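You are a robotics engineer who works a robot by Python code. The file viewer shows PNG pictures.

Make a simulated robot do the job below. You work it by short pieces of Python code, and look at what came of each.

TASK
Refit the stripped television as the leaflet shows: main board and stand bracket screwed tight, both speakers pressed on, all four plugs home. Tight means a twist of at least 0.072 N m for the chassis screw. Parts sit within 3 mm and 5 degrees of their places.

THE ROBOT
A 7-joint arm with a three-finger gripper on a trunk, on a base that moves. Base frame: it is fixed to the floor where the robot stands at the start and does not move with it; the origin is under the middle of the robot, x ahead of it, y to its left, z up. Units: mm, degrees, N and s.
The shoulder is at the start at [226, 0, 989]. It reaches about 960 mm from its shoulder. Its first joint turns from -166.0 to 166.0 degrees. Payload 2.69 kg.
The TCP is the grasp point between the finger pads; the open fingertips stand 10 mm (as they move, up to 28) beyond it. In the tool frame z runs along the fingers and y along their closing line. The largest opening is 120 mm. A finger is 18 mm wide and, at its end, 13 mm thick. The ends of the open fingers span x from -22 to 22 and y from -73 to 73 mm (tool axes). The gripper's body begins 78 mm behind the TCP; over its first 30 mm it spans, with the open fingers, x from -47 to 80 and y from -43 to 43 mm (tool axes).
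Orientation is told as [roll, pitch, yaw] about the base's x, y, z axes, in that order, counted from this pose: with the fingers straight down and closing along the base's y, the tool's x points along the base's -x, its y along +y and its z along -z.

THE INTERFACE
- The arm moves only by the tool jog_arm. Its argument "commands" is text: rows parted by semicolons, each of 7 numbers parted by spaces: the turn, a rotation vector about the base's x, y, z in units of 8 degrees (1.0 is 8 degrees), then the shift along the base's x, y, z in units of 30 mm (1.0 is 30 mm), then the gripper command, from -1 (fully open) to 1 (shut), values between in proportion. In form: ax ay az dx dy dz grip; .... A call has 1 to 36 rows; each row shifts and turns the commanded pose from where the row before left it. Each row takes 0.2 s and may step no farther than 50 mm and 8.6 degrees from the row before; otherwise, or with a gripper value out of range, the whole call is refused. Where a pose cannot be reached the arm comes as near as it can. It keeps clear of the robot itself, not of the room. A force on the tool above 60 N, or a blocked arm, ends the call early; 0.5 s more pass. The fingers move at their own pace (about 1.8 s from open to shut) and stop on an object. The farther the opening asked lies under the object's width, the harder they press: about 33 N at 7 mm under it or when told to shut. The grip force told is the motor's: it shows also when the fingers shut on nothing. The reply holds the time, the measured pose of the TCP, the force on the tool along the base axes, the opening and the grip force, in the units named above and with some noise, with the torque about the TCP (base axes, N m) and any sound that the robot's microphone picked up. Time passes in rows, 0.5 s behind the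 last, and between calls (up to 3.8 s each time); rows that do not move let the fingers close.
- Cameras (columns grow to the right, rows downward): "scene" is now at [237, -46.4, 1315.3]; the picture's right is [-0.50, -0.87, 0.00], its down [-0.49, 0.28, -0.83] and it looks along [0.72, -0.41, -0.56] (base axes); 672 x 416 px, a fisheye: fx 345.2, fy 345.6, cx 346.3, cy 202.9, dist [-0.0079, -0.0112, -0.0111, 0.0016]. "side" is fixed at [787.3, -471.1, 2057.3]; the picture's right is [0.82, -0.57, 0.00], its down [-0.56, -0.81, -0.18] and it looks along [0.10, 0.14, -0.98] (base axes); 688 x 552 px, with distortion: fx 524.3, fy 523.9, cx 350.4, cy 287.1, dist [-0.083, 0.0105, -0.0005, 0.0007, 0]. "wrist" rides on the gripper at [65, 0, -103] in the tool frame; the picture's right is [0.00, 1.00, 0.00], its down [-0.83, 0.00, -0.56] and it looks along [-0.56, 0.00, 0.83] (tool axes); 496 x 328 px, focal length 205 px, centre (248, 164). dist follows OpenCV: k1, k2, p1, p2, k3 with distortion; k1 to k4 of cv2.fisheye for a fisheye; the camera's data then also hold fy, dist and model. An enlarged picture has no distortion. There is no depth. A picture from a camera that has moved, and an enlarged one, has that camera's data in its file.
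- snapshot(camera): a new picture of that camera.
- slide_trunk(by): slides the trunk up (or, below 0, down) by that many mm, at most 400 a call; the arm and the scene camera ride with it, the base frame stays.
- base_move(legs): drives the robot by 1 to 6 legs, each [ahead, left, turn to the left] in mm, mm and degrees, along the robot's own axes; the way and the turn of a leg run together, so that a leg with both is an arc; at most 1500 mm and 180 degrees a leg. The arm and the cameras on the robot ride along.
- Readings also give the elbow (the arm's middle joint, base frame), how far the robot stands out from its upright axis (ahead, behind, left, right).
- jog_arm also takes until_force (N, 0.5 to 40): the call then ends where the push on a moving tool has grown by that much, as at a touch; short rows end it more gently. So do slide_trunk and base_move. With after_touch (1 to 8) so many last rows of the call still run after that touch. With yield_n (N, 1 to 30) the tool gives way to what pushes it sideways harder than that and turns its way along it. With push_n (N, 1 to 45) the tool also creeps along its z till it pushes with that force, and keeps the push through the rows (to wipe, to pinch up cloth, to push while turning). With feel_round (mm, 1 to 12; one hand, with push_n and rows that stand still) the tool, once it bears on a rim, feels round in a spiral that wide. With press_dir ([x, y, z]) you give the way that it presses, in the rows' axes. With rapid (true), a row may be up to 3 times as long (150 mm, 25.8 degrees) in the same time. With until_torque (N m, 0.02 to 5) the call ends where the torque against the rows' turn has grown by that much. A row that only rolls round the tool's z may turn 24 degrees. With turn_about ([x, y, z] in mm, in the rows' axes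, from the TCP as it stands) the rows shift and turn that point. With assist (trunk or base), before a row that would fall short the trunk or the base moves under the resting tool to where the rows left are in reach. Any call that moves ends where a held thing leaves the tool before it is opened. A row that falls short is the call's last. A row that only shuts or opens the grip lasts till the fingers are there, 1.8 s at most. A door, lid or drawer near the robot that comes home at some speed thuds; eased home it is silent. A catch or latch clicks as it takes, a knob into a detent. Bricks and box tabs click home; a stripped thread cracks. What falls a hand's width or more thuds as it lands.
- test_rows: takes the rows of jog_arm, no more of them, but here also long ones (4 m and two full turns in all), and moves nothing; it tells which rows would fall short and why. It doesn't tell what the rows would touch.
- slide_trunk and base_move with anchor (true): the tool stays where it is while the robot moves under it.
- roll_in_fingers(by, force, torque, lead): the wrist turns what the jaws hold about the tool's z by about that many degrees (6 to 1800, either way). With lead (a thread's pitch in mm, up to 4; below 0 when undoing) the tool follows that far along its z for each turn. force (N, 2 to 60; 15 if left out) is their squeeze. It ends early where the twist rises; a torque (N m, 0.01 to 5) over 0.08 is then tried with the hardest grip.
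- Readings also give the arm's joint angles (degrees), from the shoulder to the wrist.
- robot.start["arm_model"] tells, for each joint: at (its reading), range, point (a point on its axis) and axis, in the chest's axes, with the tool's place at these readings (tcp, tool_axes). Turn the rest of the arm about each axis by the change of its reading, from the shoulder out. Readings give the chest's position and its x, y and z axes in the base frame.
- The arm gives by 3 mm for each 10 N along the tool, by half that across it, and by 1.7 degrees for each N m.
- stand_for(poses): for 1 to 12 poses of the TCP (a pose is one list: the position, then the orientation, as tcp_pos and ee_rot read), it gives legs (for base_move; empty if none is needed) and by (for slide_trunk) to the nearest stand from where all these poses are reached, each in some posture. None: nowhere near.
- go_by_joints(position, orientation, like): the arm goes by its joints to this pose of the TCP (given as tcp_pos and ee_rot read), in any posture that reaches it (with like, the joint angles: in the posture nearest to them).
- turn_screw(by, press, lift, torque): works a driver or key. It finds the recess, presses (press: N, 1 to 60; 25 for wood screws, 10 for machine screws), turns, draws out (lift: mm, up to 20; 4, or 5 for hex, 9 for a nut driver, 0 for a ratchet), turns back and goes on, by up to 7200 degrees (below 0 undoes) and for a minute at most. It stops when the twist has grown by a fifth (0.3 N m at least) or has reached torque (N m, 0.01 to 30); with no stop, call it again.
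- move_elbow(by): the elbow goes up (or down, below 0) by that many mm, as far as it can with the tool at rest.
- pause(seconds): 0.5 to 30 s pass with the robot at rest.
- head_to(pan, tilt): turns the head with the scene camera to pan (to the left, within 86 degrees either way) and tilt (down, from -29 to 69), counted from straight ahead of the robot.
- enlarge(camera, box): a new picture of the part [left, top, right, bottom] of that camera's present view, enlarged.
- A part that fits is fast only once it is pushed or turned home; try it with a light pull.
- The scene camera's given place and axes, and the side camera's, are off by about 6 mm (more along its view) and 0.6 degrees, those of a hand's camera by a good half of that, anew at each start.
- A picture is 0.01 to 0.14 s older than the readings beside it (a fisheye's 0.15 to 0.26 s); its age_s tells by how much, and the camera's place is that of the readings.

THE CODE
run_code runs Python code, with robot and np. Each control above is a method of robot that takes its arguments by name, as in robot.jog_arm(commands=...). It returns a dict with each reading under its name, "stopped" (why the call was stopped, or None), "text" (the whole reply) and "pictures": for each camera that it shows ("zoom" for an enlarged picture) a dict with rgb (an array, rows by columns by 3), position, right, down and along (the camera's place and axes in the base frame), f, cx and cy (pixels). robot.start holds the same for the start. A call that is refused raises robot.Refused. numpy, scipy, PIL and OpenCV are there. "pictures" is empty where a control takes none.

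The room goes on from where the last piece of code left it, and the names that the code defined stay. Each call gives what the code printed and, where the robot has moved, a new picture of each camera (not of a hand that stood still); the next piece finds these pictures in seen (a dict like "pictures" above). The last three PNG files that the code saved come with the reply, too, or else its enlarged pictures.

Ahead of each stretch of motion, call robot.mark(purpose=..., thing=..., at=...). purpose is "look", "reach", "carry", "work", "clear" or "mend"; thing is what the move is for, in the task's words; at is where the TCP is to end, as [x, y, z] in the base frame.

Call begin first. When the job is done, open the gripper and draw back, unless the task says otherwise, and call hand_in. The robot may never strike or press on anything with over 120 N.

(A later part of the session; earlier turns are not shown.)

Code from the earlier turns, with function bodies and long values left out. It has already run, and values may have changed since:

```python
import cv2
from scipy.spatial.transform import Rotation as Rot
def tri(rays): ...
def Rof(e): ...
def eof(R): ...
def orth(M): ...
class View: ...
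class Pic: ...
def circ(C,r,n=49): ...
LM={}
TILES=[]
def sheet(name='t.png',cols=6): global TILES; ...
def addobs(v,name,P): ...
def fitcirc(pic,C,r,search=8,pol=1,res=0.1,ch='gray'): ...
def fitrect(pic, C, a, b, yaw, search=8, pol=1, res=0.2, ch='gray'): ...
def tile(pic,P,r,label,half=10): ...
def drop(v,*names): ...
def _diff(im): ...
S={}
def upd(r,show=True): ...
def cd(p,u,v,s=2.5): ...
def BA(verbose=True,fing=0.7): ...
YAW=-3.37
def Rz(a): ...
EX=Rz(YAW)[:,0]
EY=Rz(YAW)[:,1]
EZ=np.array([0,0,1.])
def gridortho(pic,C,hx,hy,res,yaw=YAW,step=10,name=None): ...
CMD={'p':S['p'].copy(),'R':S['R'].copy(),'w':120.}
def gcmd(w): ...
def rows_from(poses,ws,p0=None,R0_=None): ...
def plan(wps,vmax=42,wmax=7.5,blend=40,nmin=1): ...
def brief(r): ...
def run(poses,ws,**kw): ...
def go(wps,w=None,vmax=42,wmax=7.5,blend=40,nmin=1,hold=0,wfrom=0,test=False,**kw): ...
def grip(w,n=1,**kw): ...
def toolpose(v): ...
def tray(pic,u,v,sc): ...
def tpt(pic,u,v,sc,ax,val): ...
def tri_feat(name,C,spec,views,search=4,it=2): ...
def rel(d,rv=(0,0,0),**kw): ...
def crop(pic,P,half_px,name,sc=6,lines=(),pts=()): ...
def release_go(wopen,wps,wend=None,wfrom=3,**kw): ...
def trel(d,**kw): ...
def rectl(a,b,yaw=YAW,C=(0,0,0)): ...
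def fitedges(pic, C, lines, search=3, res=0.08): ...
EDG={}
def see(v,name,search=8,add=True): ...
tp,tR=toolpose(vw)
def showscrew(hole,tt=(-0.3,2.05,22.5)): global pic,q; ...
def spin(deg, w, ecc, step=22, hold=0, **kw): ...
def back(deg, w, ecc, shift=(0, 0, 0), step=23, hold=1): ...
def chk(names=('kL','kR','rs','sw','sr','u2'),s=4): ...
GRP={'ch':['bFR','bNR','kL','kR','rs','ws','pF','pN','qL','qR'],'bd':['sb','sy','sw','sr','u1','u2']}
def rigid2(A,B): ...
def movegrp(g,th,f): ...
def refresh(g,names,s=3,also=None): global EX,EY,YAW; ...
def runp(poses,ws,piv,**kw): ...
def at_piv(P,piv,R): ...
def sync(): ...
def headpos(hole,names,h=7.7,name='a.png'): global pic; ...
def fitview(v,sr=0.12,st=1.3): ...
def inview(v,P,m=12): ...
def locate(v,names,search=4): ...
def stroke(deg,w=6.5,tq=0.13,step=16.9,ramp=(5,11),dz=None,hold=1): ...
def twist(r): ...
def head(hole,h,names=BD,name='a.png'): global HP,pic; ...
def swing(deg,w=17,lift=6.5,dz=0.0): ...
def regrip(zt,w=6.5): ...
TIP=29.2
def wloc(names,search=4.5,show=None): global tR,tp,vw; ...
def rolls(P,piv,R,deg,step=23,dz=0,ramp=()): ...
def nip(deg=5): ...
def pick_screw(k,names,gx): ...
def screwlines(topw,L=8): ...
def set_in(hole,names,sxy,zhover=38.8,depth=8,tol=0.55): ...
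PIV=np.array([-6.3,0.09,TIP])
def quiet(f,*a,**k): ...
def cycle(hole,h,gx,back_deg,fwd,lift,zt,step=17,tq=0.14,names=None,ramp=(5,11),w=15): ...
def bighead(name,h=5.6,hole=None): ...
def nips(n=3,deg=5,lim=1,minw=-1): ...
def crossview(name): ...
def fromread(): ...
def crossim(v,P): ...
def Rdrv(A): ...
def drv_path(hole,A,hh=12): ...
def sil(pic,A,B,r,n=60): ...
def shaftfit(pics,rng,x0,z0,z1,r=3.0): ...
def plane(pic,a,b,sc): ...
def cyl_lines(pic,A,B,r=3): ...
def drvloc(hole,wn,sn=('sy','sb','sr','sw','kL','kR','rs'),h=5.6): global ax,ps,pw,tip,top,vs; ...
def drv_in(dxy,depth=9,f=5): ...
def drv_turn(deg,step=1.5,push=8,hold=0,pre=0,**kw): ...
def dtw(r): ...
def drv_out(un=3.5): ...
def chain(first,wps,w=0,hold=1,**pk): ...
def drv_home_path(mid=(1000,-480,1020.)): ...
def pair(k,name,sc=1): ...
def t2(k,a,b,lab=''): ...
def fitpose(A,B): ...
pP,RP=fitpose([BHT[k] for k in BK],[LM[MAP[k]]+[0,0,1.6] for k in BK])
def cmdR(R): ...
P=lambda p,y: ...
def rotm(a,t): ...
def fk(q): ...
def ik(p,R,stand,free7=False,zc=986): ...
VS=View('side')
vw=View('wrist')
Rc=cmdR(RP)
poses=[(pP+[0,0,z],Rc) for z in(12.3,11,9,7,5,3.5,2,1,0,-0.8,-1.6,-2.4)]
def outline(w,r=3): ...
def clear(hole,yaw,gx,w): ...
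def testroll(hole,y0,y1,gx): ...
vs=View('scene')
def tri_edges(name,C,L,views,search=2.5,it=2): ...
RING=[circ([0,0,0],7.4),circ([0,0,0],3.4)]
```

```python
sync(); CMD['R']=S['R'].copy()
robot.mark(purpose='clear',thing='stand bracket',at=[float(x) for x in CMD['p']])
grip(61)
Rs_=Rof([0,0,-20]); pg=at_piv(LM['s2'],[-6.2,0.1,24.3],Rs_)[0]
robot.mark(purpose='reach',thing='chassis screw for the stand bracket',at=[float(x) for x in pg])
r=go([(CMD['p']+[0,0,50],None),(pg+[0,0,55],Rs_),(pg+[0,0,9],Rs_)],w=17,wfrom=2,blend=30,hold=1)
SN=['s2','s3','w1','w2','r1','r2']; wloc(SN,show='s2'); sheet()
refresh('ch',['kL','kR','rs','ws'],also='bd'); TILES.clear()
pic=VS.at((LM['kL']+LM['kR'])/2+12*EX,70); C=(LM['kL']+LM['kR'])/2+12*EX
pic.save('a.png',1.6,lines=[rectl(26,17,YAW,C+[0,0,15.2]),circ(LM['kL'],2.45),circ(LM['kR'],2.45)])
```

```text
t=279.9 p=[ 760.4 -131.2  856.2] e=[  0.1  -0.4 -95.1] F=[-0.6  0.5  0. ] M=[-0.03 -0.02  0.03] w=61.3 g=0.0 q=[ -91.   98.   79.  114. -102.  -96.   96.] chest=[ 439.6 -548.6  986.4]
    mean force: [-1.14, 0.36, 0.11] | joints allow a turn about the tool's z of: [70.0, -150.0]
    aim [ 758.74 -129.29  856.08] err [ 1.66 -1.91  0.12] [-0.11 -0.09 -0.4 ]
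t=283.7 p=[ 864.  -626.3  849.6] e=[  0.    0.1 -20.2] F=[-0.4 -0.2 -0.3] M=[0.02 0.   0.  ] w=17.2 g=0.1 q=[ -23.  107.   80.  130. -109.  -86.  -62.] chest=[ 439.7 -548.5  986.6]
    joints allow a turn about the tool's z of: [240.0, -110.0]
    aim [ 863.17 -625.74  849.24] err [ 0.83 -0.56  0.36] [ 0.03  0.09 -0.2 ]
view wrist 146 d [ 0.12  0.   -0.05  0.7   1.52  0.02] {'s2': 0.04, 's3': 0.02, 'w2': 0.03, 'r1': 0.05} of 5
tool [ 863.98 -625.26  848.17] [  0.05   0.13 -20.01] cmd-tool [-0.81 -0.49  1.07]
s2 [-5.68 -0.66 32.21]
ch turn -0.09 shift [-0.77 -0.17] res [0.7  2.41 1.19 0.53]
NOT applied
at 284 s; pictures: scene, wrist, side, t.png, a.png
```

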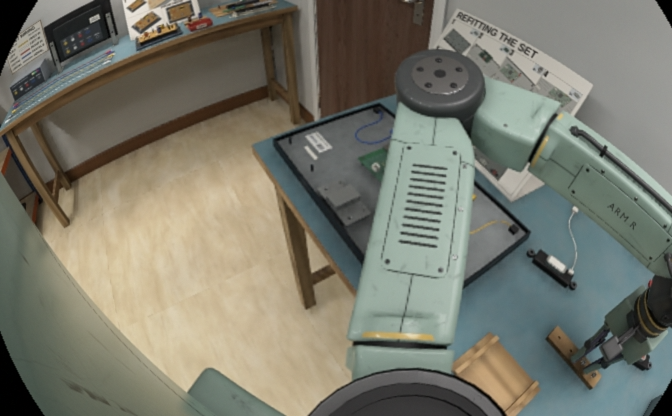

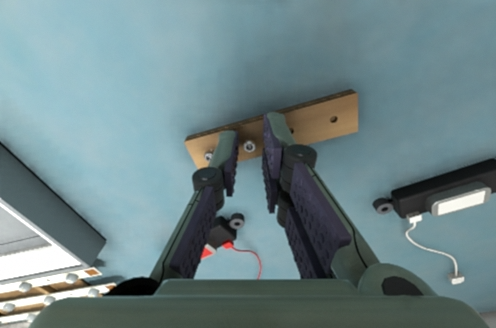

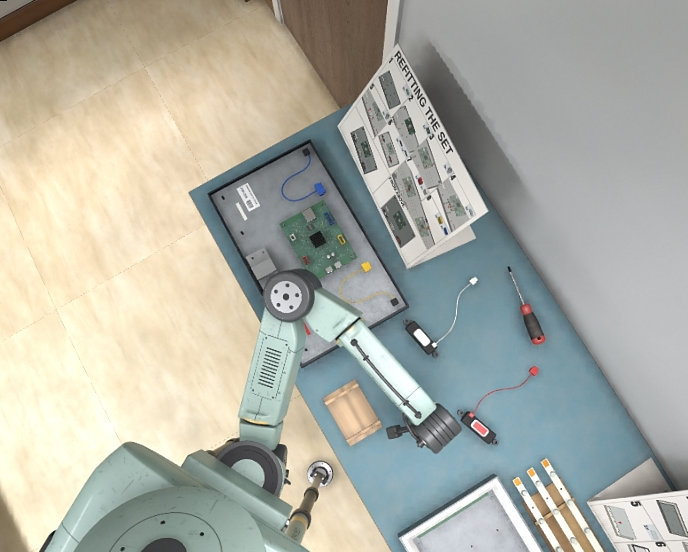

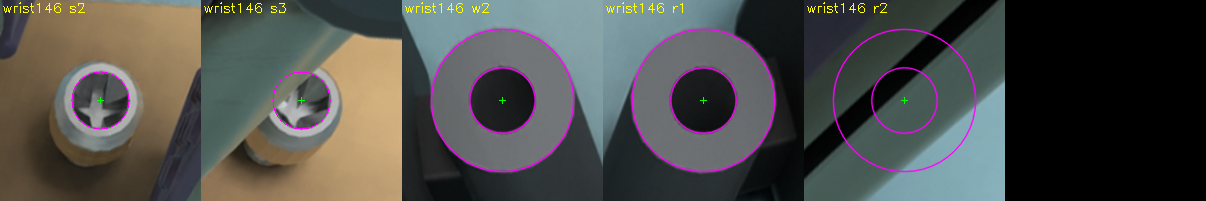

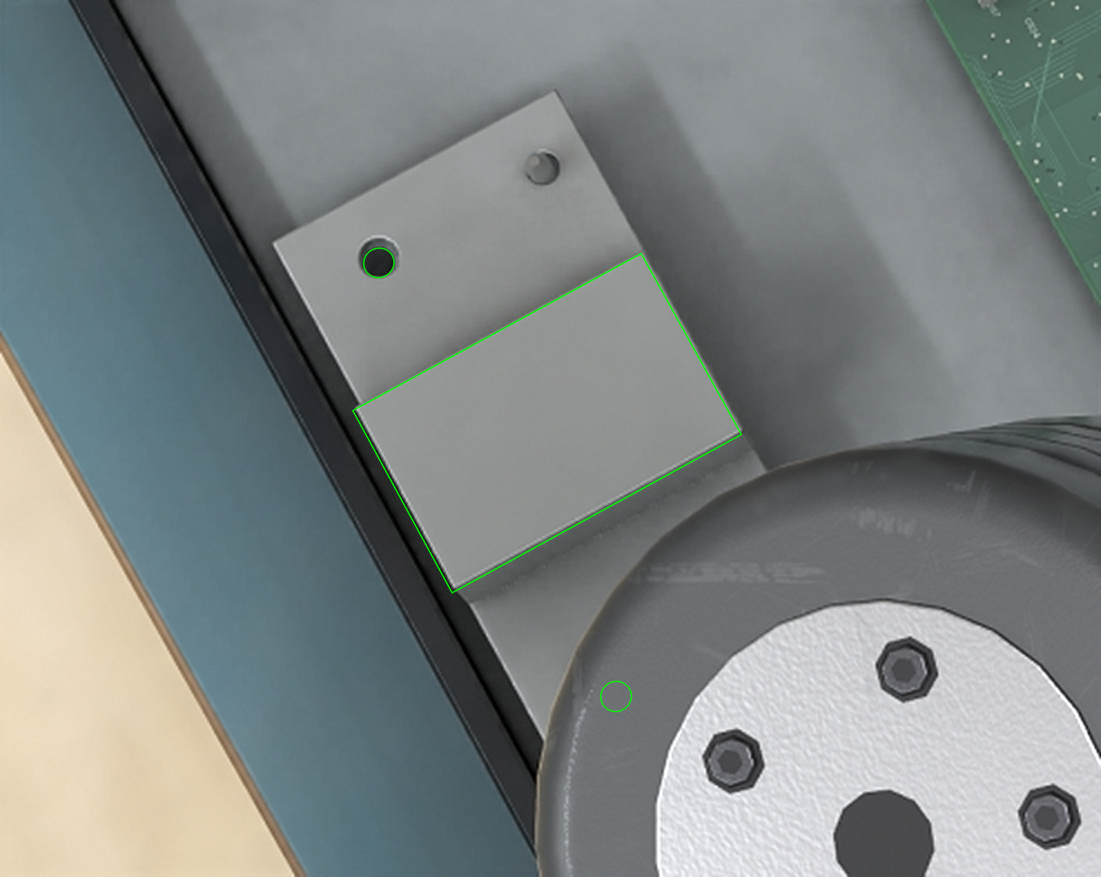

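```python
t=pick_screw('s2',['s2','s3','w2','r1'],-6.2)
```

```text
t=284.6 p=[ 864.3 -626.7  840.8] e=[ -0.1   0.1 -20.2] F=[-0.9 -0.1 -0.2] M=[ 0.01 -0.01 -0.01] w=17.2 g=0.1 q=[ -23.  106.   82.  130. -108.  -86.  -62.] chest=[ 439.7 -548.6  986.6]
    joints allow a turn about the tool's z of: [240.0, -110.0]
    aim [ 863.17 -625.74  840.24] err [ 1.13 -0.96  0.56] [-0.06  0.13 -0.2 ]
view wrist 147 d [ 0.07  0.03 -0.08 -1.7   0.31 -0.39] {'s2': 0.04, 's3': 0.05, 'w2': 0.02, 'r1': 0.02} of 4
tool [ 863.64 -625.43  840.04] [ -0.02   0.06 -20.1 ] cmd-tool [-0.47 -0.31  0.2 ]
screw in tool [-5.89 -0.34 24.1 ]
t=285.6 p=[ 864.2 -626.7  840.8] e=[ -0.1   0.  -20.2] F=[0.2 0.2 0.4] M=[-0.02  0.03 -0.02] w=9.1 g=32.8 q=[ -23.  106.   82.  130. -108.  -86.  -62.] chest=[ 439.6 -548.6  986.6]
    mean force: [0.0, -0.15, 0.18] | joints allow a turn about the tool's z of: [240.0, -110.0]
    aim [ 863.64 -625.43  840.04] err [ 0.56 -1.27  0.76] [-0.09  0.03 -0.2 ]
view wrist 148 d [ 0.11 -0.05 -0.01 -1.72 -0.08 -0.97] {'s2': 0.12, 's3': 0.1, 'w2': 0.04, 'r1': 0.01} of 4
tool [ 863.69 -625.67  839.54] [  0.04  -0.01 -20.03] cmd-tool [-0.05  0.24  0.51]
screw in tool [-5.73 -0.16 23.6 ]
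at 286 s; pictures: scene, wrist, side, t.png, a.png
```

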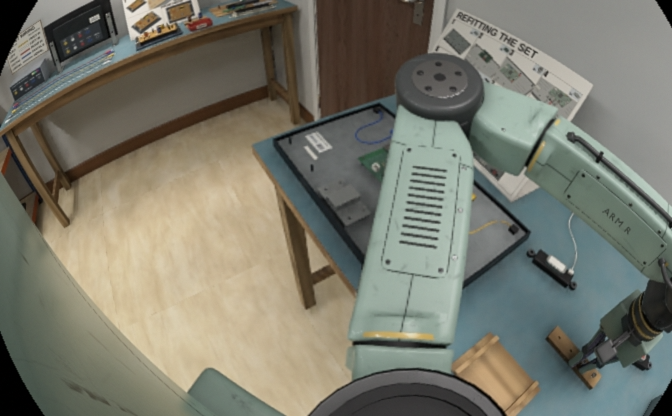

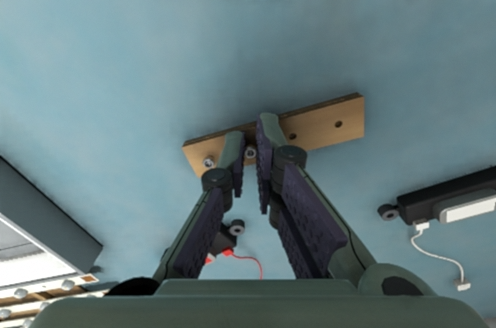

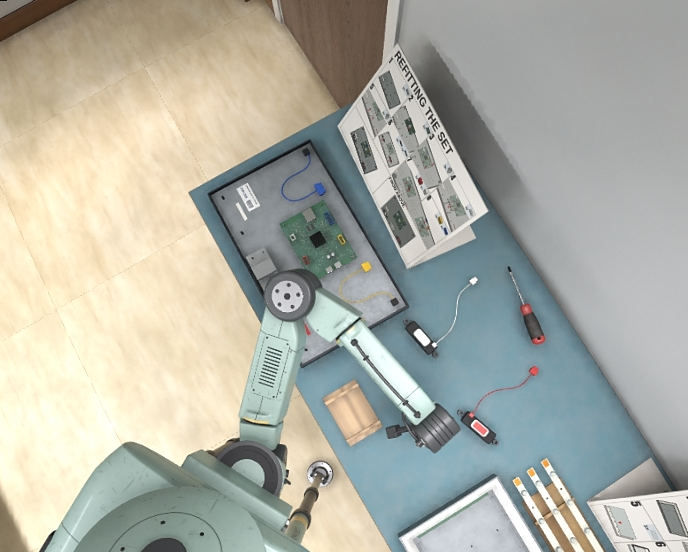

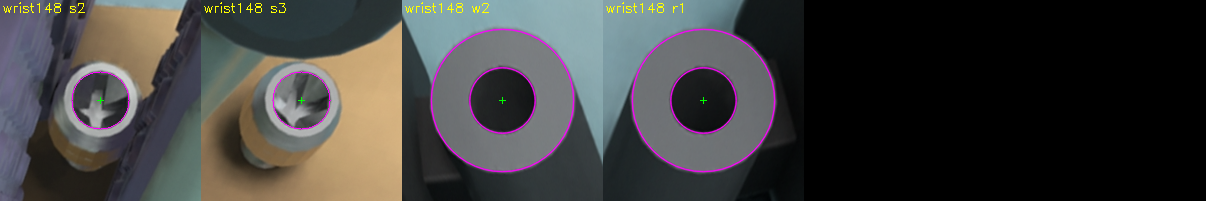

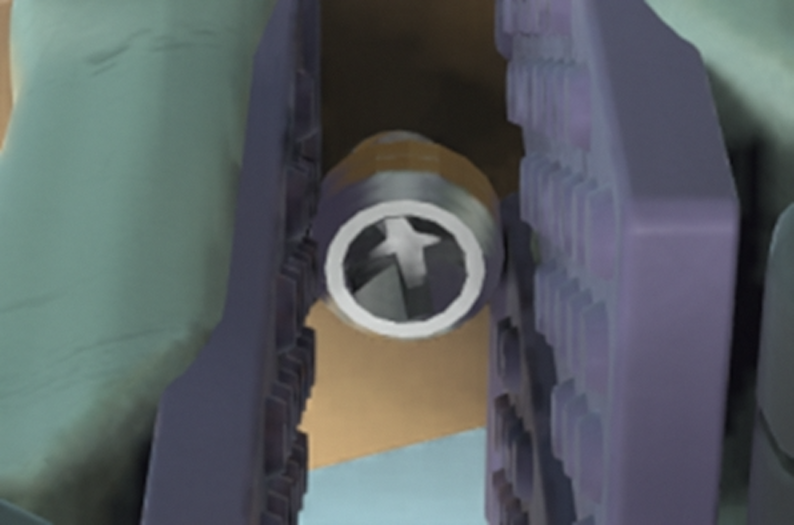

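```python
def inhand_head(zt=24.0,guess=(-5.9,-0.2)):
    P=tp+tR@np.array([guess[0],guess[1],zt]); p_=vw.at(P,12); P=fitedges(p_,P,[circ([0,0,0],3.6),circ([0,0,0],2.87)],2.5); return tR.T@(P-tp)
sxy=inhand_head(); print(sxy)
Rk=Rof([0,0,58]); ph=at_piv(LM['kL'],[sxy[0],sxy[1],43],Rk)[0]; sync()
robot.mark(purpose='carry',thing='chassis screw into the left hole of the stand bracket',at=[float(x) for x in ph-[0,0,10]])
first=[(CMD['p']+[0,0,z],CMD['R']) for z in(2,6)]
poses=chain(first,[(CMD['p']+[0,0,62],None),(ph+[0,0,35],Rk),(ph,Rk)],blend=30,wmax=8.3)
r=run(poses,[0]*len(poses))
KN=['sy','sb','sr','sw','u1','u2','rs','ws']
wloc(KN,show='kL'); sheet(); sxy=inhand_head(); print(sxy)
vs=View('scene'); locate(vs,['sy','sb','sr','rs','u1','u2','kR']); TILES.clear()
vs.at(LM['kL']+[0,0,10],30).save('b.png',1.5,pts=[LM['kL'],tp+tR@(sxy+[0,0,12])])
```

```text
[-6.03 -0.01 24.  ]
t=290.0 p=[745.7 -94.3 868.1] e=[-0.1 -0.2 57.8] F=[ 0.1 -0.4  0.3] M=[-0.02  0.01  0.01] w=9.1 g=32.7 q=[ -92.  101.   81.  108. -104.  -95.  -50.] chest=[ 439.6 -548.5  986.5]
    joints allow a turn about the tool's z of: [220.0, -120.0]
    aim [746.04 -92.8  867.07] err [-0.34 -1.5   1.03] [ 0.12 -0.19 -0.2 ]
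view wrist 149 d [ 0.06  0.03 -0.04 -0.21  0.4   1.71] {'sb': 0.03, 'sr': 0.02, 'sw': 0.03, 'ws': 0.01} of 4
tool [744.89 -93.78 867.8 ] [-0.08 -0.17 58.03] cmd-tool [ 1.15  0.97 -0.73]
kL [-7.33 -0.41 43.75]
[-6.01  0.08 24.  ]
view scene 150 d [-0.12 -0.23  0.    0.91  1.41 -0.2 ] {'sy': 0.09, 'sb': 0.03, 'sr': 0.09, 'rs': 0.12, 'u1': 0.07, 'u2': 0.09, 'kR': 0.19} of 7
at 290 s; pictures: scene, wrist, side, t.png, b.png
```

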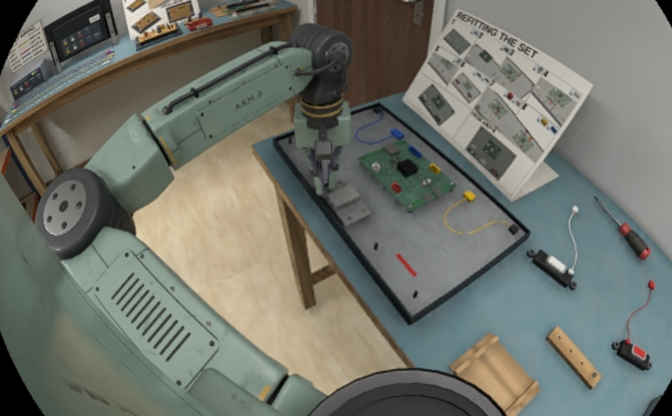

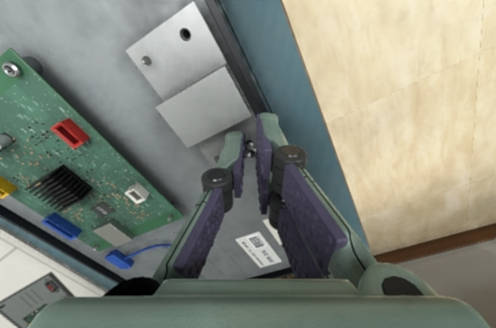

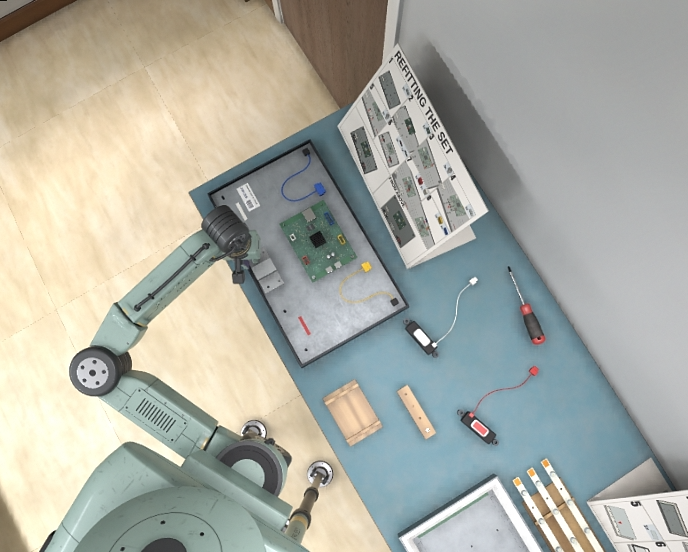

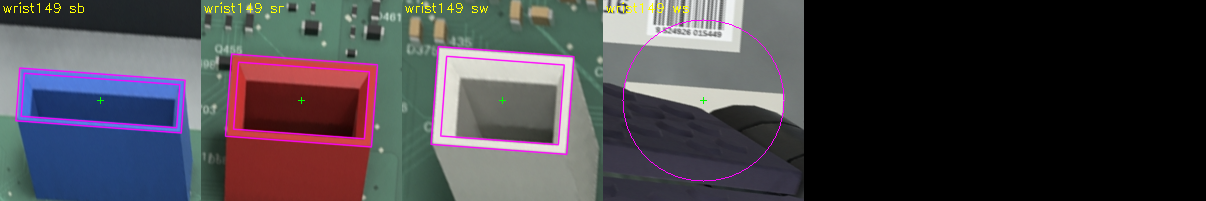

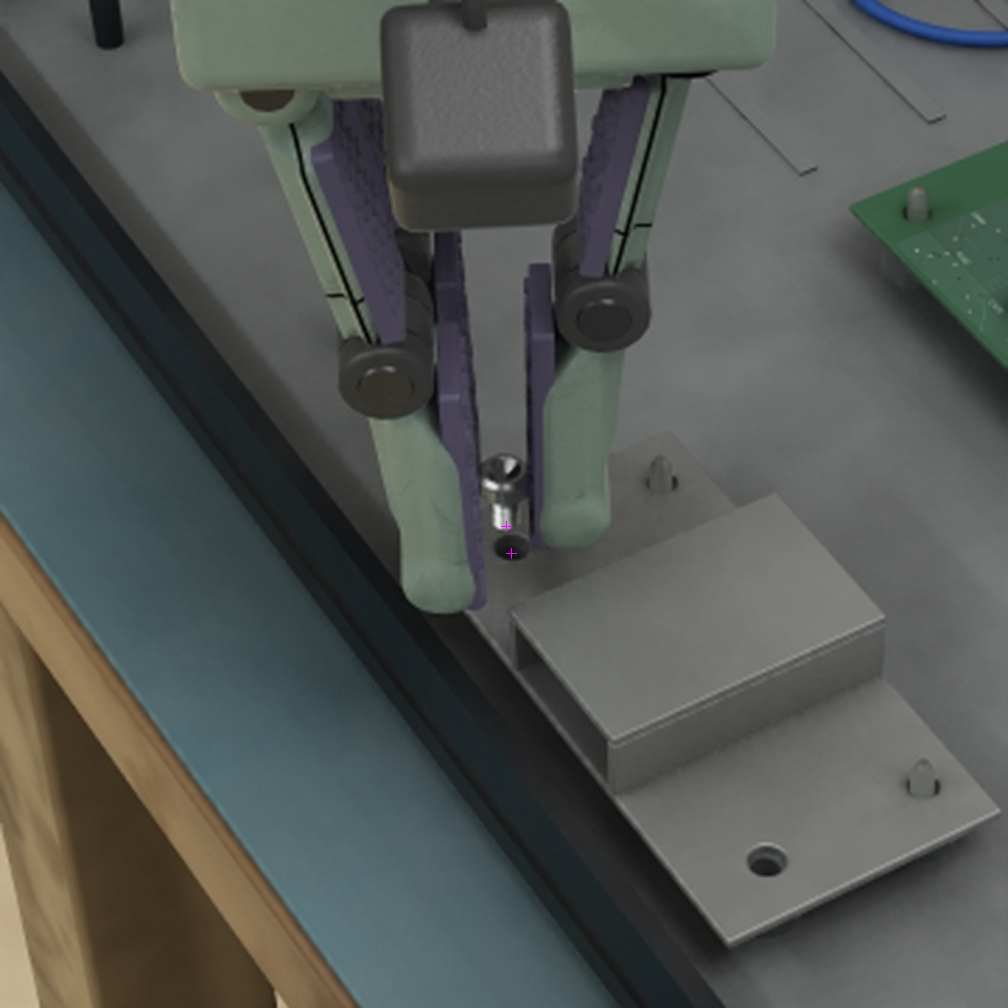

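```python
vs.d[:]=0; locate(vs,['sy','sb','sr','sw','rs','u1','u2','w1','r1']); TILES.clear()
LM['hR']=tri_edges('hR',LM['kR']+[0,0,1.6],[circ([0,0,0],3.5)],[vs,VS,vw],1.2); EDG['hR']=[circ([0,0,0],3.5)]
LM['nT']=LM['bNR']+[0,0,5.6]; EDG['nT']=[circ([0,0,0],3.6),circ([0,0,0],2.87)]; LM['nT']=tri_edges('nT',LM['nT'],EDG['nT'],[vs,VS],1.0)
print(GRP)
TILES.clear()
KN=['sy','sb','sr','sw','u1','u2','rs','ws','hR']
r=set_in('kL',KN,sxy,zhover=39.3)
print(inhand_head())
vs=View('scene'); locate(vs,['sy','sb','sr','sw','rs','u1','u2']); TILES.clear()
vs.at(LM['kL']+[0,0,10],30).save('b.png',1.5,pts=[LM['kL']])
```

```text
view scene 150 d [ 0.08 -0.05 -0.02  2.21  0.03 -0.06] {'sy': 0.05, 'sb': 0.08, 'sr': 0.14, 'sw': 0.06, 'rs': 0.13, 'u1': 0.17, 'u2': 0.11, 'w1': 0.04, 'r1': 0.07} of 9
hR [ 743.19 -169.38  826.46] [0.11 0.15 0.14]
nT [ 846.72 -212.52  831.09] [0. 0.]
{'ch': ['bFR', 'bNR', 'kL', 'kR', 'rs', 'ws', 'pF', 'pN', 'qL', 'qR'], 'bd': ['sb', 'sy', 'sw', 'sr', 'u1', 'u2']}
t=291.2 p=[747.9 -92.9 862.7] e=[-0.1 -0.2 57.7] F=[0.1 0.  0.1] M=[-0.02  0.01 -0.02] w=9.1 g=32.6 q=[ -92.  101.   81.  108. -103.  -95.  -50.] chest=[ 439.6 -548.6  986.5]
    joints allow a turn about the tool's z of: [220.0, -120.0]
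    aim [746.13 -92.84 863.37] err [ 1.77 -0.06 -0.67] [ 0.12 -0.19 -0.3 ]
view wrist 151 d [ 0.03  0.07  0.01 -0.24 -1.36 -0.17] {'sb': 0.05, 'sr': 0.02, 'sw': 0.02, 'ws': 0.06, 'hR': 0.07} of 5
tool [747.89 -93.56 863.34] [-0.02 -0.19 58.02] cmd-tool [-1.77  0.72  0.03]
kL [-5.56  1.97 39.29]
t=291.8 p=[745.9 -92.3 862.6] e=[-0.1 -0.2 57.7] F=[ 1.  -0.4  0. ] M=[0.03 0.01 0.01] w=9.1 g=32.8 q=[ -92.  101.   81.  108. -103.  -95.  -50.] chest=[ 439.6 -548.6  986.5]
    joints allow a turn about the tool's z of: [220.0, -120.0]
    aim [746.13 -92.84 863.37] err [-0.23  0.54 -0.77] [ 0.12 -0.19 -0.3 ]
view wrist 152 d [-0.    0.09  0.01 -1.06 -1.41  0.61] {'sb': 0.04, 'sr': 0.02, 'sw': 0.03, 'ws': 0.04, 'hR': 0.03} of 5
tool [745.89 -92.25 863.04] [-0.1  -0.2  58.04] cmd-tool [ 0.23 -0.59  0.34]
kL [-5.5  -0.36 38.98]
t=293.9 p=[745.8 -93.8 855.8] e=[-0.3 -0.2 57.7] F=[ 3.  -0.3  0.4] M=[-0.07 -0.04 -0.01] w=9.1 g=32.7 q=[ -92.  100.   82.  109. -102.  -94.  -50.] chest=[ 439.7 -548.7  986.5]
    joints allow a turn about the tool's z of: [220.0, -120.0] | stopped in row 7: the force on the tool changed by as much as was asked; the commanded pose now lies on the row's line, as far along as the tool got
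    aim [746.13 -92.84 855.56] err [-0.33 -0.96  0.24] [ 0.01 -0.36 -0.3 ]
view wrist 153 d [ 0.01 -0.05 -0.08  0.57  0.23  1.4 ] {'sb': 0.13, 'sr': 0.04, 'sw': 0.05, 'ws': 0.08, 'hR': 0.09} of 5
tool [746.08 -92.67 856.87] [-0.19 -0.16 57.87] cmd-tool [-0.28 -1.13 -1.07]
kL [-5.81  0.07 32.82]
[-6.02  0.11 24.  ]
view scene 154 d [-0.02 -0.1  -0.03  1.9   1.01 -0.04] {'sy': 0.07, 'sb': 0.05, 'sr': 0.12, 'sw': 0.07, 'rs': 0.03, 'u1': 0.1, 'u2': 0.11} of 7
at 294 s; pictures: scene, wrist, side, b.png
```

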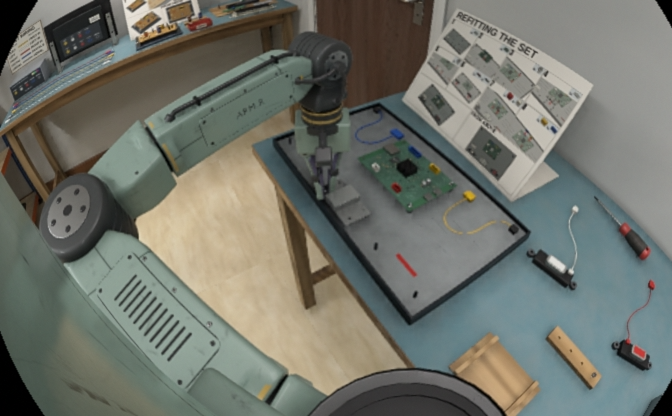

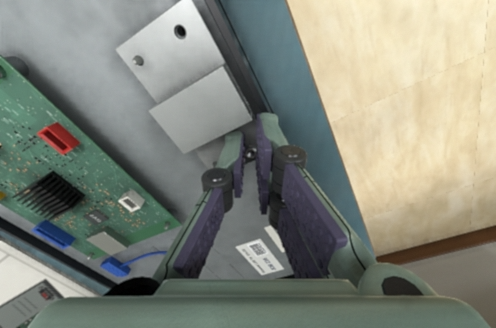

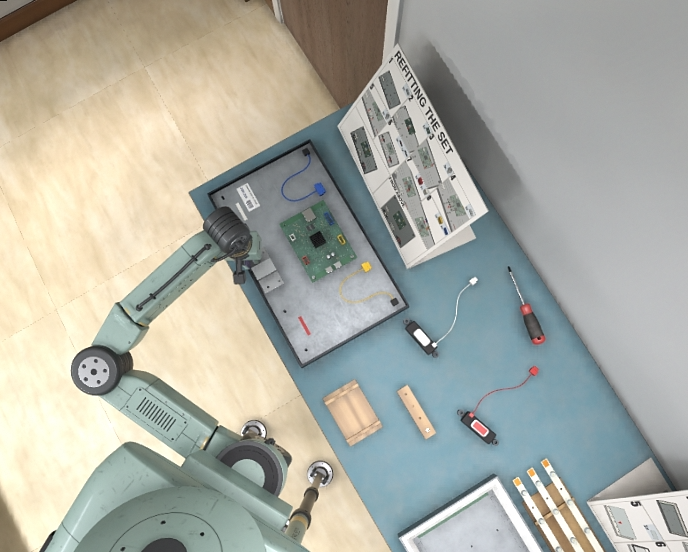

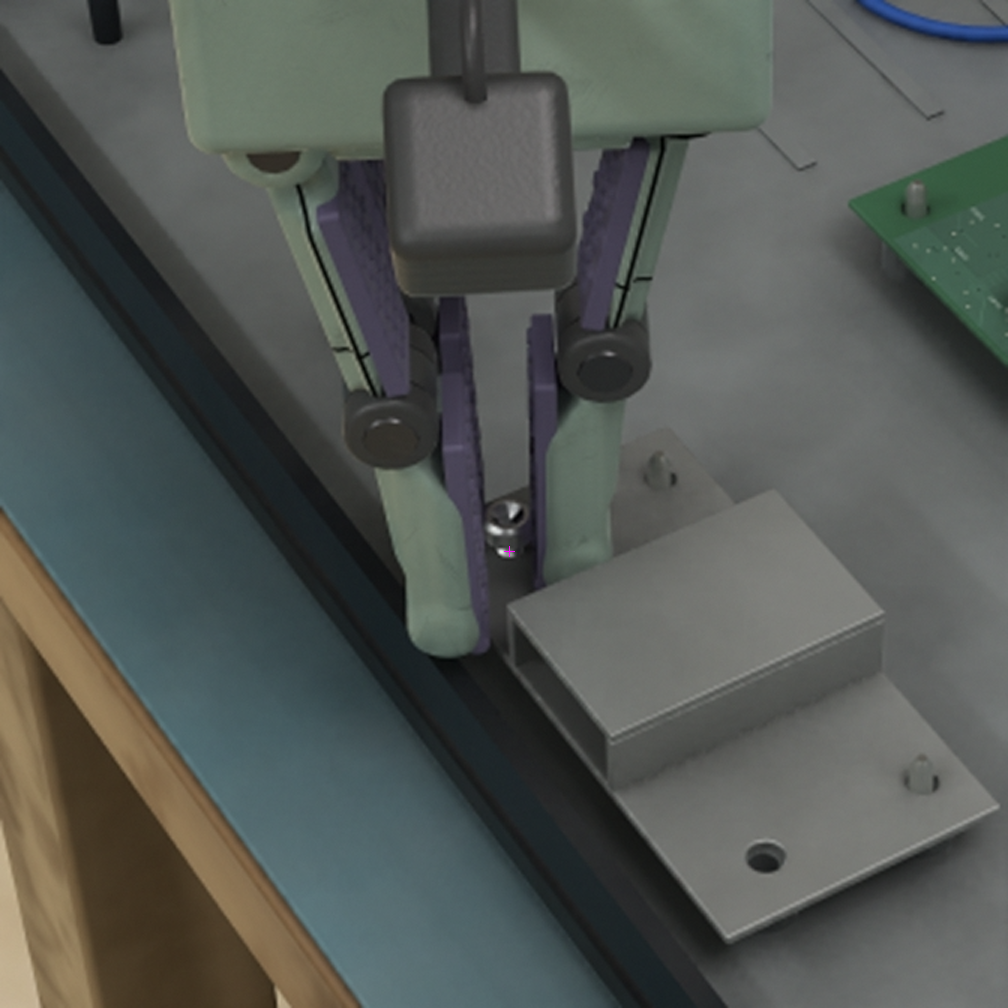

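```python
GRP['ch']+=['hR','nT']
print(PIV); PIV[:2]=[-6.0,0.1]
robot.mark(purpose='work',thing='left stand bracket screw, run it down',at=[float(x) for x in tp])
CMD['R']=Rof([0,0,eof(CMD['R'])[2]]); P0=CMD['p']+CMD['R']@PIV+[0.4,0,0]
poses=rolls(P0,PIV,CMD['R'],30,13,0,(5,))
r=runp(poses,[0]*len(poses),PIV,push_n=2.5); fromread(); print(twist(r))
t=quiet(head,'kL',8.8,KN); print(t,(HP-LM['kL']))
vw.at(LM['kL']+[0,-10,5],35).save('a.png',2)
VS.at(LM['kL']+[0,-10,5],35).save('b.png',1.5)
```

```text
[-6.3   0.07 29.2 ]
t=295.0 p=[743.4 -91.1 856.2] e=[ 0.  -0.4 27.6] F=[ 3.4 -1.7  2.7] M=[-0.08 -0.1  -0.02] w=9.1 g=32.7 q=[ -92.   97.   79.  109. -100.  -97.  -20.] chest=[ 439.7 -548.7  986.5]
    joints allow a turn about the tool's z of: [190.0, -150.0]
-0.0006591621858389567
[-5.8   0.1  23.65] [ 0.36 -0.14  8.8 ]
at 295 s; pictures: scene, wrist, side, a.png, b.png
```

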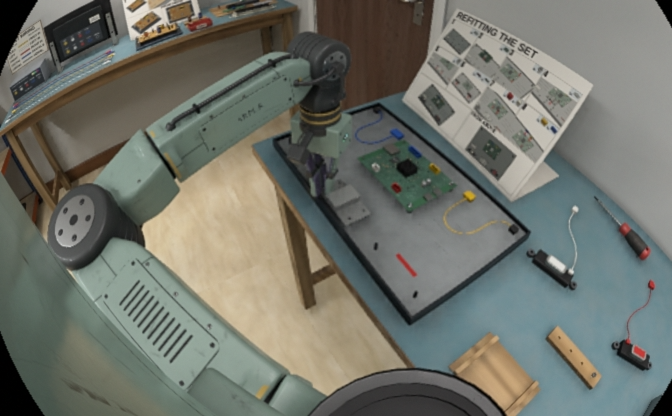

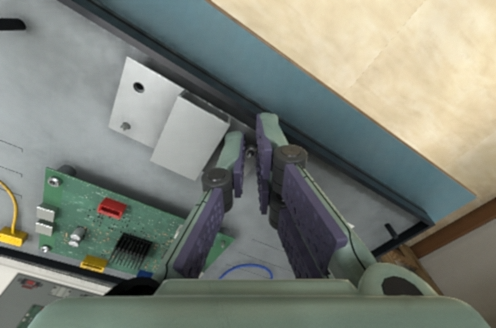

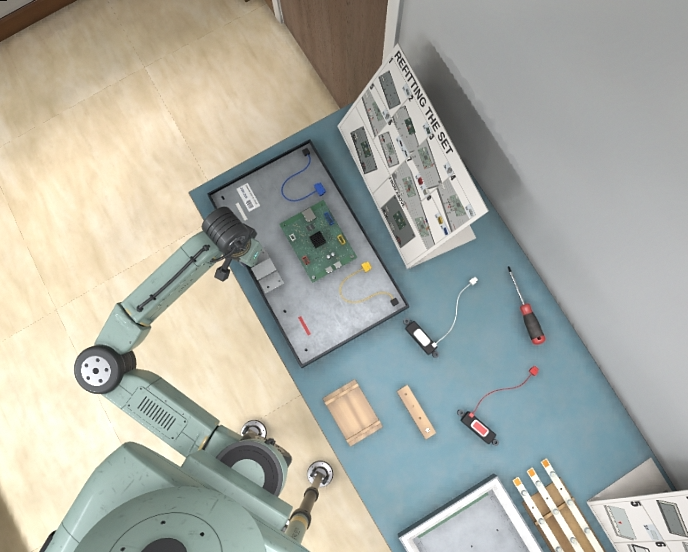

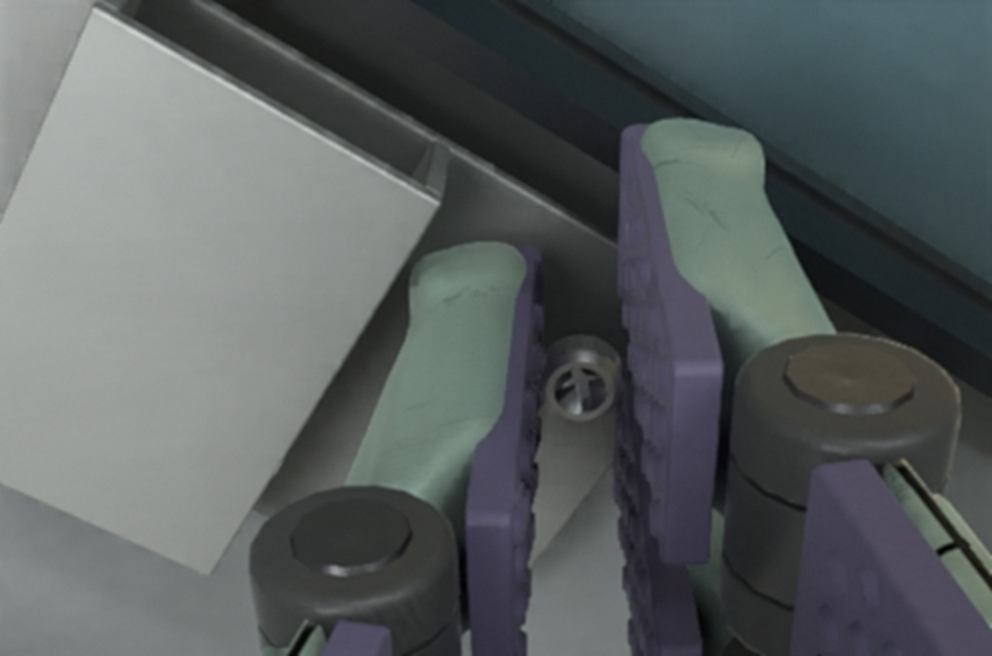

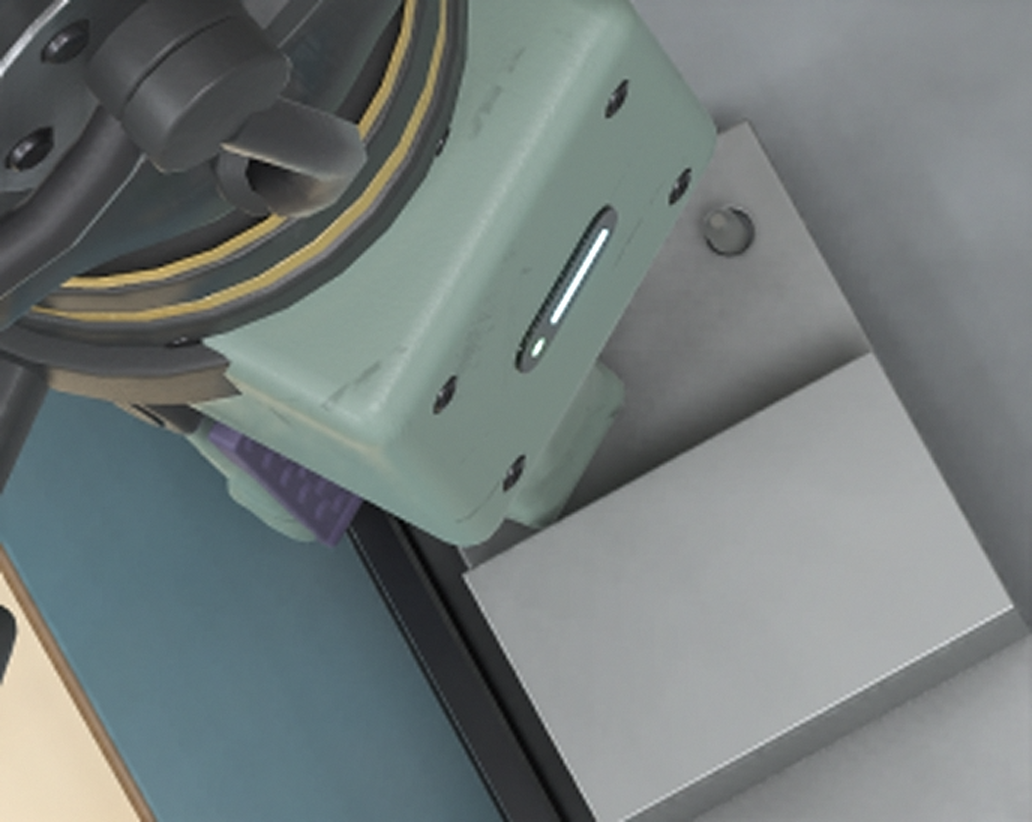

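```python
CMD['R']=Rof([0,0,eof(CMD['R'])[2]]); P0=CMD['p']+CMD['R']@PIV+[0.5,-0.25,0]
poses=rolls(P0,PIV,CMD['R'],143,17,-0.2,(5,11))
r=runp(poses,[0]*len(poses),PIV,push_n=2.5); fromread(); print(twist(r)); TOT=173
t=quiet(head,'kL',8.45,KN); print(t,(HP-LM['kL']))
```

```text
t=297.4 p=[751.  -82.3 856.9] e=[  -0.1   -0.2 -115.3] F=[-0.4 -3.6 -0.1] M=[-0.07  0.07 -0.02] w=9.1 g=33.0 q=[ -88.   87.   72.  106.  -93. -108.  123.] chest=[ 439.6 -548.8  986.5]
    joints allow a turn about the tool's z of: [40.0, -290.0]
-0.027013062011926485
[-4.74 -0.75 21.3 ] [ 2.66 -0.17  8.45]
at 297 s; pictures: scene, wrist, side, a.png
```

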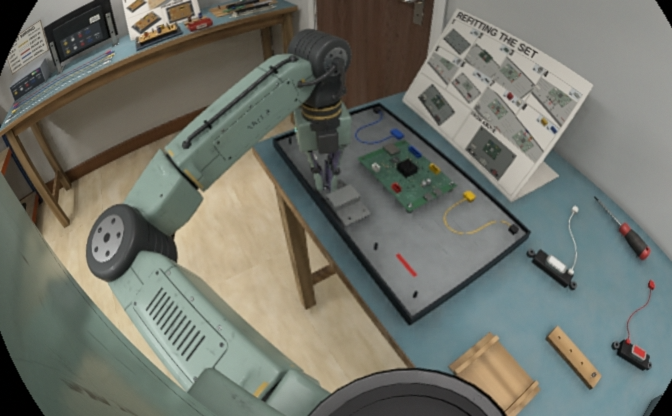

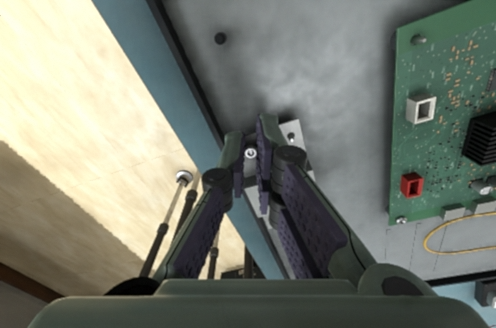

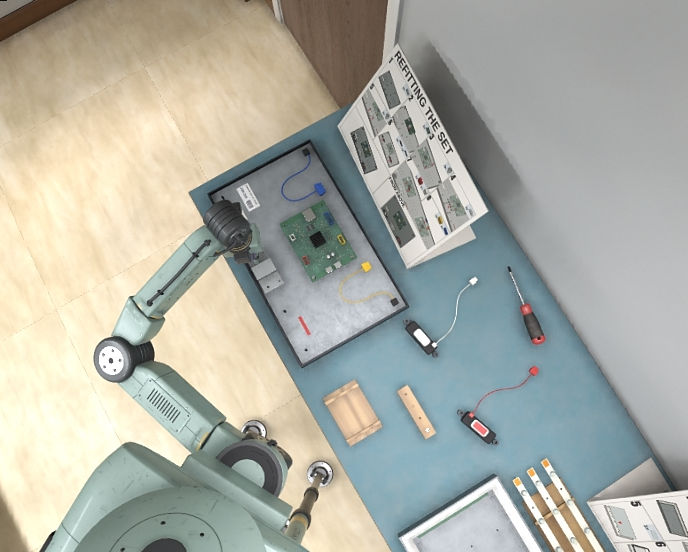

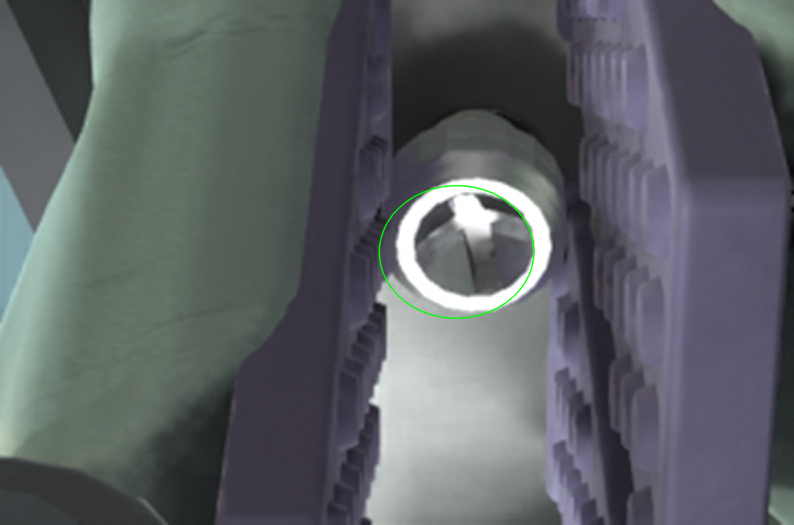

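```python
vs=View('scene'); locate(vs,['sy','sb','sr','sw','rs','u1','u2','w1','r1']); TILES.clear()
PT=[circ([0,0,0],1.8)]
pr1=np.array([744.15,-240.56,830.1]); pr2=np.array([735.96,-346.25,830.1]); dd=LM['ws']-LM['rs']
for k,C in[('pr1',pr1),('pr2',pr2),('pw1',pr1+dd),('pw2',pr2+dd)]:
    EDG[k]=PT; LM[k]=C; LM[k]=see(VS,k,2,False); print(k,LM[k])
GRP['ch']+=['pr1','pr2','pw1','pw2']
FM=np.zeros((328,496),np.uint8)
cv2.fillPoly(FM,[np.array([(221,128),(245,128),(243,200),(224,230),(200,280),(144,280),(198,170)]),np.array([(255,110),(282,110),(313,150),(368,280),(298,280),(256,215)])],1)
FD=cv2.distanceTransform(1-FM,cv2.DIST_L2,3)
def vis(v,names):
    out=[]
    for k in names:
        if not inview(v,LM[k],16): continue
        uv,zz=v.pix(LM[k]); rad={'rs':20,'ws':20,'sb':14,'sy':11}.get(k,7)*205/zz
        if FD[int(uv[1]),int(uv[0])]>rad: out.append(k)
    return out
def wloc(names,search=4.5,show=None,mask=True):
    global vw,tp,tR
    vw=View('wrist'); keep=[k for k in names if k in('s2','s3')]
    locate(vw,(list(dict.fromkeys(vis(vw,names)+keep)) if (mask and S['gripper_width']<22) else names),search); tp,tR=toolpose(vw); print('tool',tp,eof(tR),'cmd-tool',CMD['p']-tp)
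    if show: print(show,tR.T@(LM[show]-tp))
KN=['sy','sb','sr','sw','u1','u2','rs','ws','hR','nT','pw2']
t=head('kL',8.45,KN); sheet(); print(inhand_head())
```

```text
view scene 157 d [ 0.08 -0.05 -0.05  2.25  0.28 -0.09] {'sy': 0.05, 'sb': 0.05, 'sr': 0.15, 'sw': 0.05, 'rs': 0.14, 'u1': 0.19, 'u2': 0.12, 'w1': 0.07, 'r1': 0.05} of 9
pr1 [ 744.06 -240.79  830.1 ]
pr2 [ 735.8  -346.38  830.1 ]
pw1 [769.78  88.28 830.09]
pw2 [760.08 -15.56 830.09]
view wrist 158 d [0.05 0.02 0.18 1.62 3.23 0.42] {'u2': 0.14, 'nT': 0.12} of 5
tool [753.66 -79.85 856.35] [   0.03   -0.29 -114.84] cmd-tool [-2.66 -2.45  0.55]
head in tool [-5.85  0.15 23.85] head-hole [2.06 2.37]
Traceback (most recent call last):
  File "code131", line 24, in <module>
    t=head('kL',8.45,KN); sheet(); print(inhand_head())
                          ~~~~~^^
  File "code8", line 78, in sheet
    T_=TILES+[np.zeros_like(TILES[0])]*((-len(TILES))%cols)
                            ~~~~~^^^
IndexError: list index out of range
at 297 s; pictures: a.png
```

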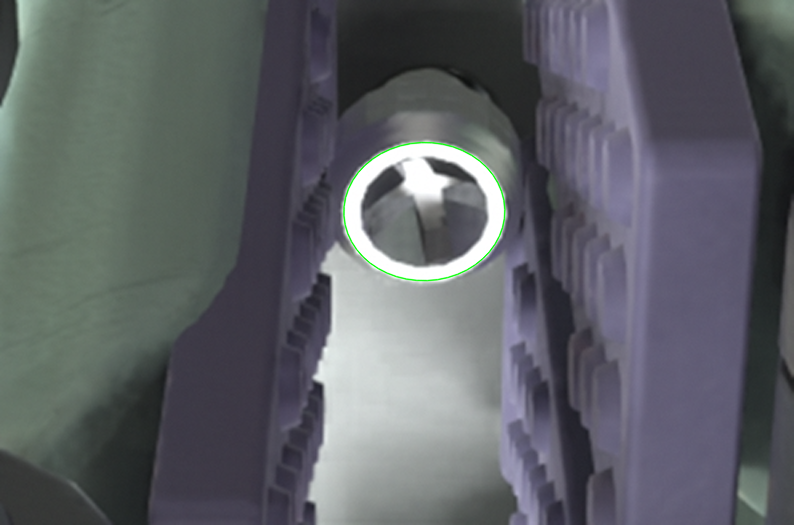

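```python
LM['pw2']=LM['pw1']+(LM['pr2']-LM['pr1'])
for k in ['rs','sw','sr','u2','sb','hR']: print(k,(see(VS,k,4,False)-LM[k])[:2],end='; ')
print(); wloc(KN); sheet()
```

```text
rs [-0.1  -0.07]; sw [-0.24  0.01]; sr [-0.21  0.02]; u2 [-0.1  -0.05]; sb [-0.17  0.06]; hR [-0.15 -0.24]; 
view wrist 159 d [0.05 0.02 0.18 1.61 3.26 0.43] {'u2': 0.14, 'nT': 0.12} of 5
tool [753.65 -79.82 856.36] [   0.03   -0.29 -114.84] cmd-tool [-2.65 -2.48  0.54]
at 297 s; pictures: t.png
```

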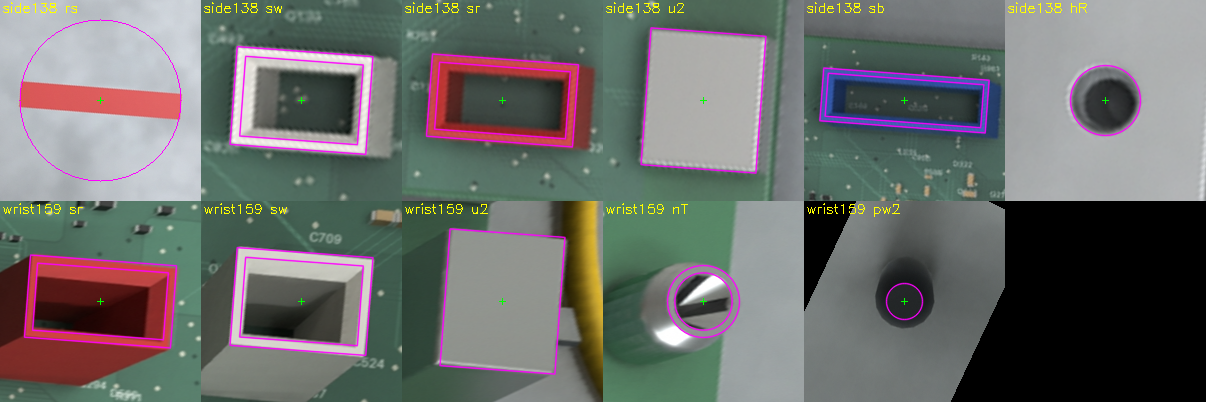

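```python
fitview.__defaults__=(np.array([0.14,0.14,0.6]),1.3)
KN=['sy','sb','sr','sw','u1','u2','rs','ws','hR','nT']
t=head('kL',8.45,KN); print(inhand_head())
```

```text
view wrist 160 d [ 0.11 -0.02  1.13 -1.52  0.91  0.18] {'sr': 0.24, 'sw': 0.08, 'u2': 0.05, 'nT': 0.17} of 4
tool [751.6  -82.51 856.02] [   0.05   -0.21 -113.88] cmd-tool [-0.6   0.21  0.88]
head in tool [-5.63  0.21 23.52] head-hole [ 0.25 -0.13]
[-5.91  0.22 24.  ]
at 297 s; pictures: a.png
```

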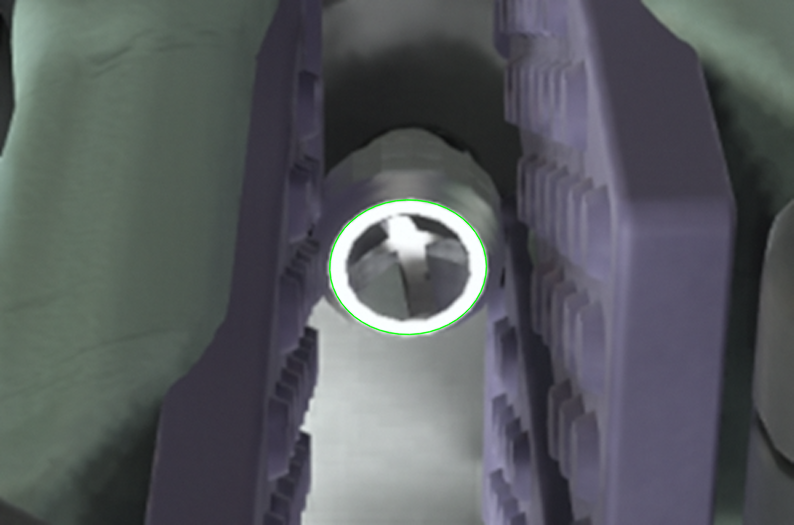

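```python
import io,contextlib
def cyc(hole,y0,y1,tq=0.14,step=17,ramp=(6,12),zmin=855.0,gx=-6.2):
    global TOT
    h=8.8-0.8*TOT/360; ya=eof(CMD['R'])[2]
    zt=max(LM[hole][2]+h+24.3,zmin)-TIP
    buf=io.StringIO()
    try:
        with contextlib.redirect_stdout(buf): r=cycle(hole,h,gx,y0-ya,y0-y1,0,zt,step=step,tq=tq,names=KN,ramp=ramp,w=14)
    finally:
        for l in buf.getvalue().split('\n'):
            if l.startswith('t='): print(l.split(' q=')[0])
            elif 'head in' in l or 'twist' in l or 'stopped' in l or 'sound' in l or 'heard' in l: print(l)
    TOT+=y0-r['ee_rot'][2]; print('TOT',round(TOT),'q',np.round(r['joint angles'])); return r
CMD['p']=CMD['p']+[0,-0.5,0]; CMD['R']=Rof([0,0,eof(CMD['R'])[2]])
r=cyc('kL',0,-118)
```

```text
t=299.8 p=[743.1 -87.6 857.4] e=[0.2 0.  0. ] F=[-0.1  0.5 -0.6] M=[-0.01  0.01  0.  ] w=13.7 g=0.1
   head in tool [-6.72 -1.22 24.71] off [ 0.18 -0.2 ] tips 0.42
t=300.9 p=[743.4 -88.4 854.8] e=[ 0.2  0.  -0.1] F=[ 0.2 -2.8 -0.5] M=[-0.03  0.02  0.  ] w=9.2 g=33.3
   head in tool [-6.34  0.1  23.49] off [ 0.1  -0.31] tips -0.82
t=303.0 p=[750.6 -83.3 854.9] e=[  -0.2    0.  -118.3] F=[-2.5 -1.4 -0.4] M=[-0.04  0.08 -0.02] w=8.9 g=32.3
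   twist about the screw -0.01
   head in tool [-5.96  0.08 22.76] off [ 0.38 -0.17]
TOT 291 q [ -90.   97.   80.  106. -100.  -98.  127.]
at 303 s; pictures: scene, wrist, side, a.png, b.png
```

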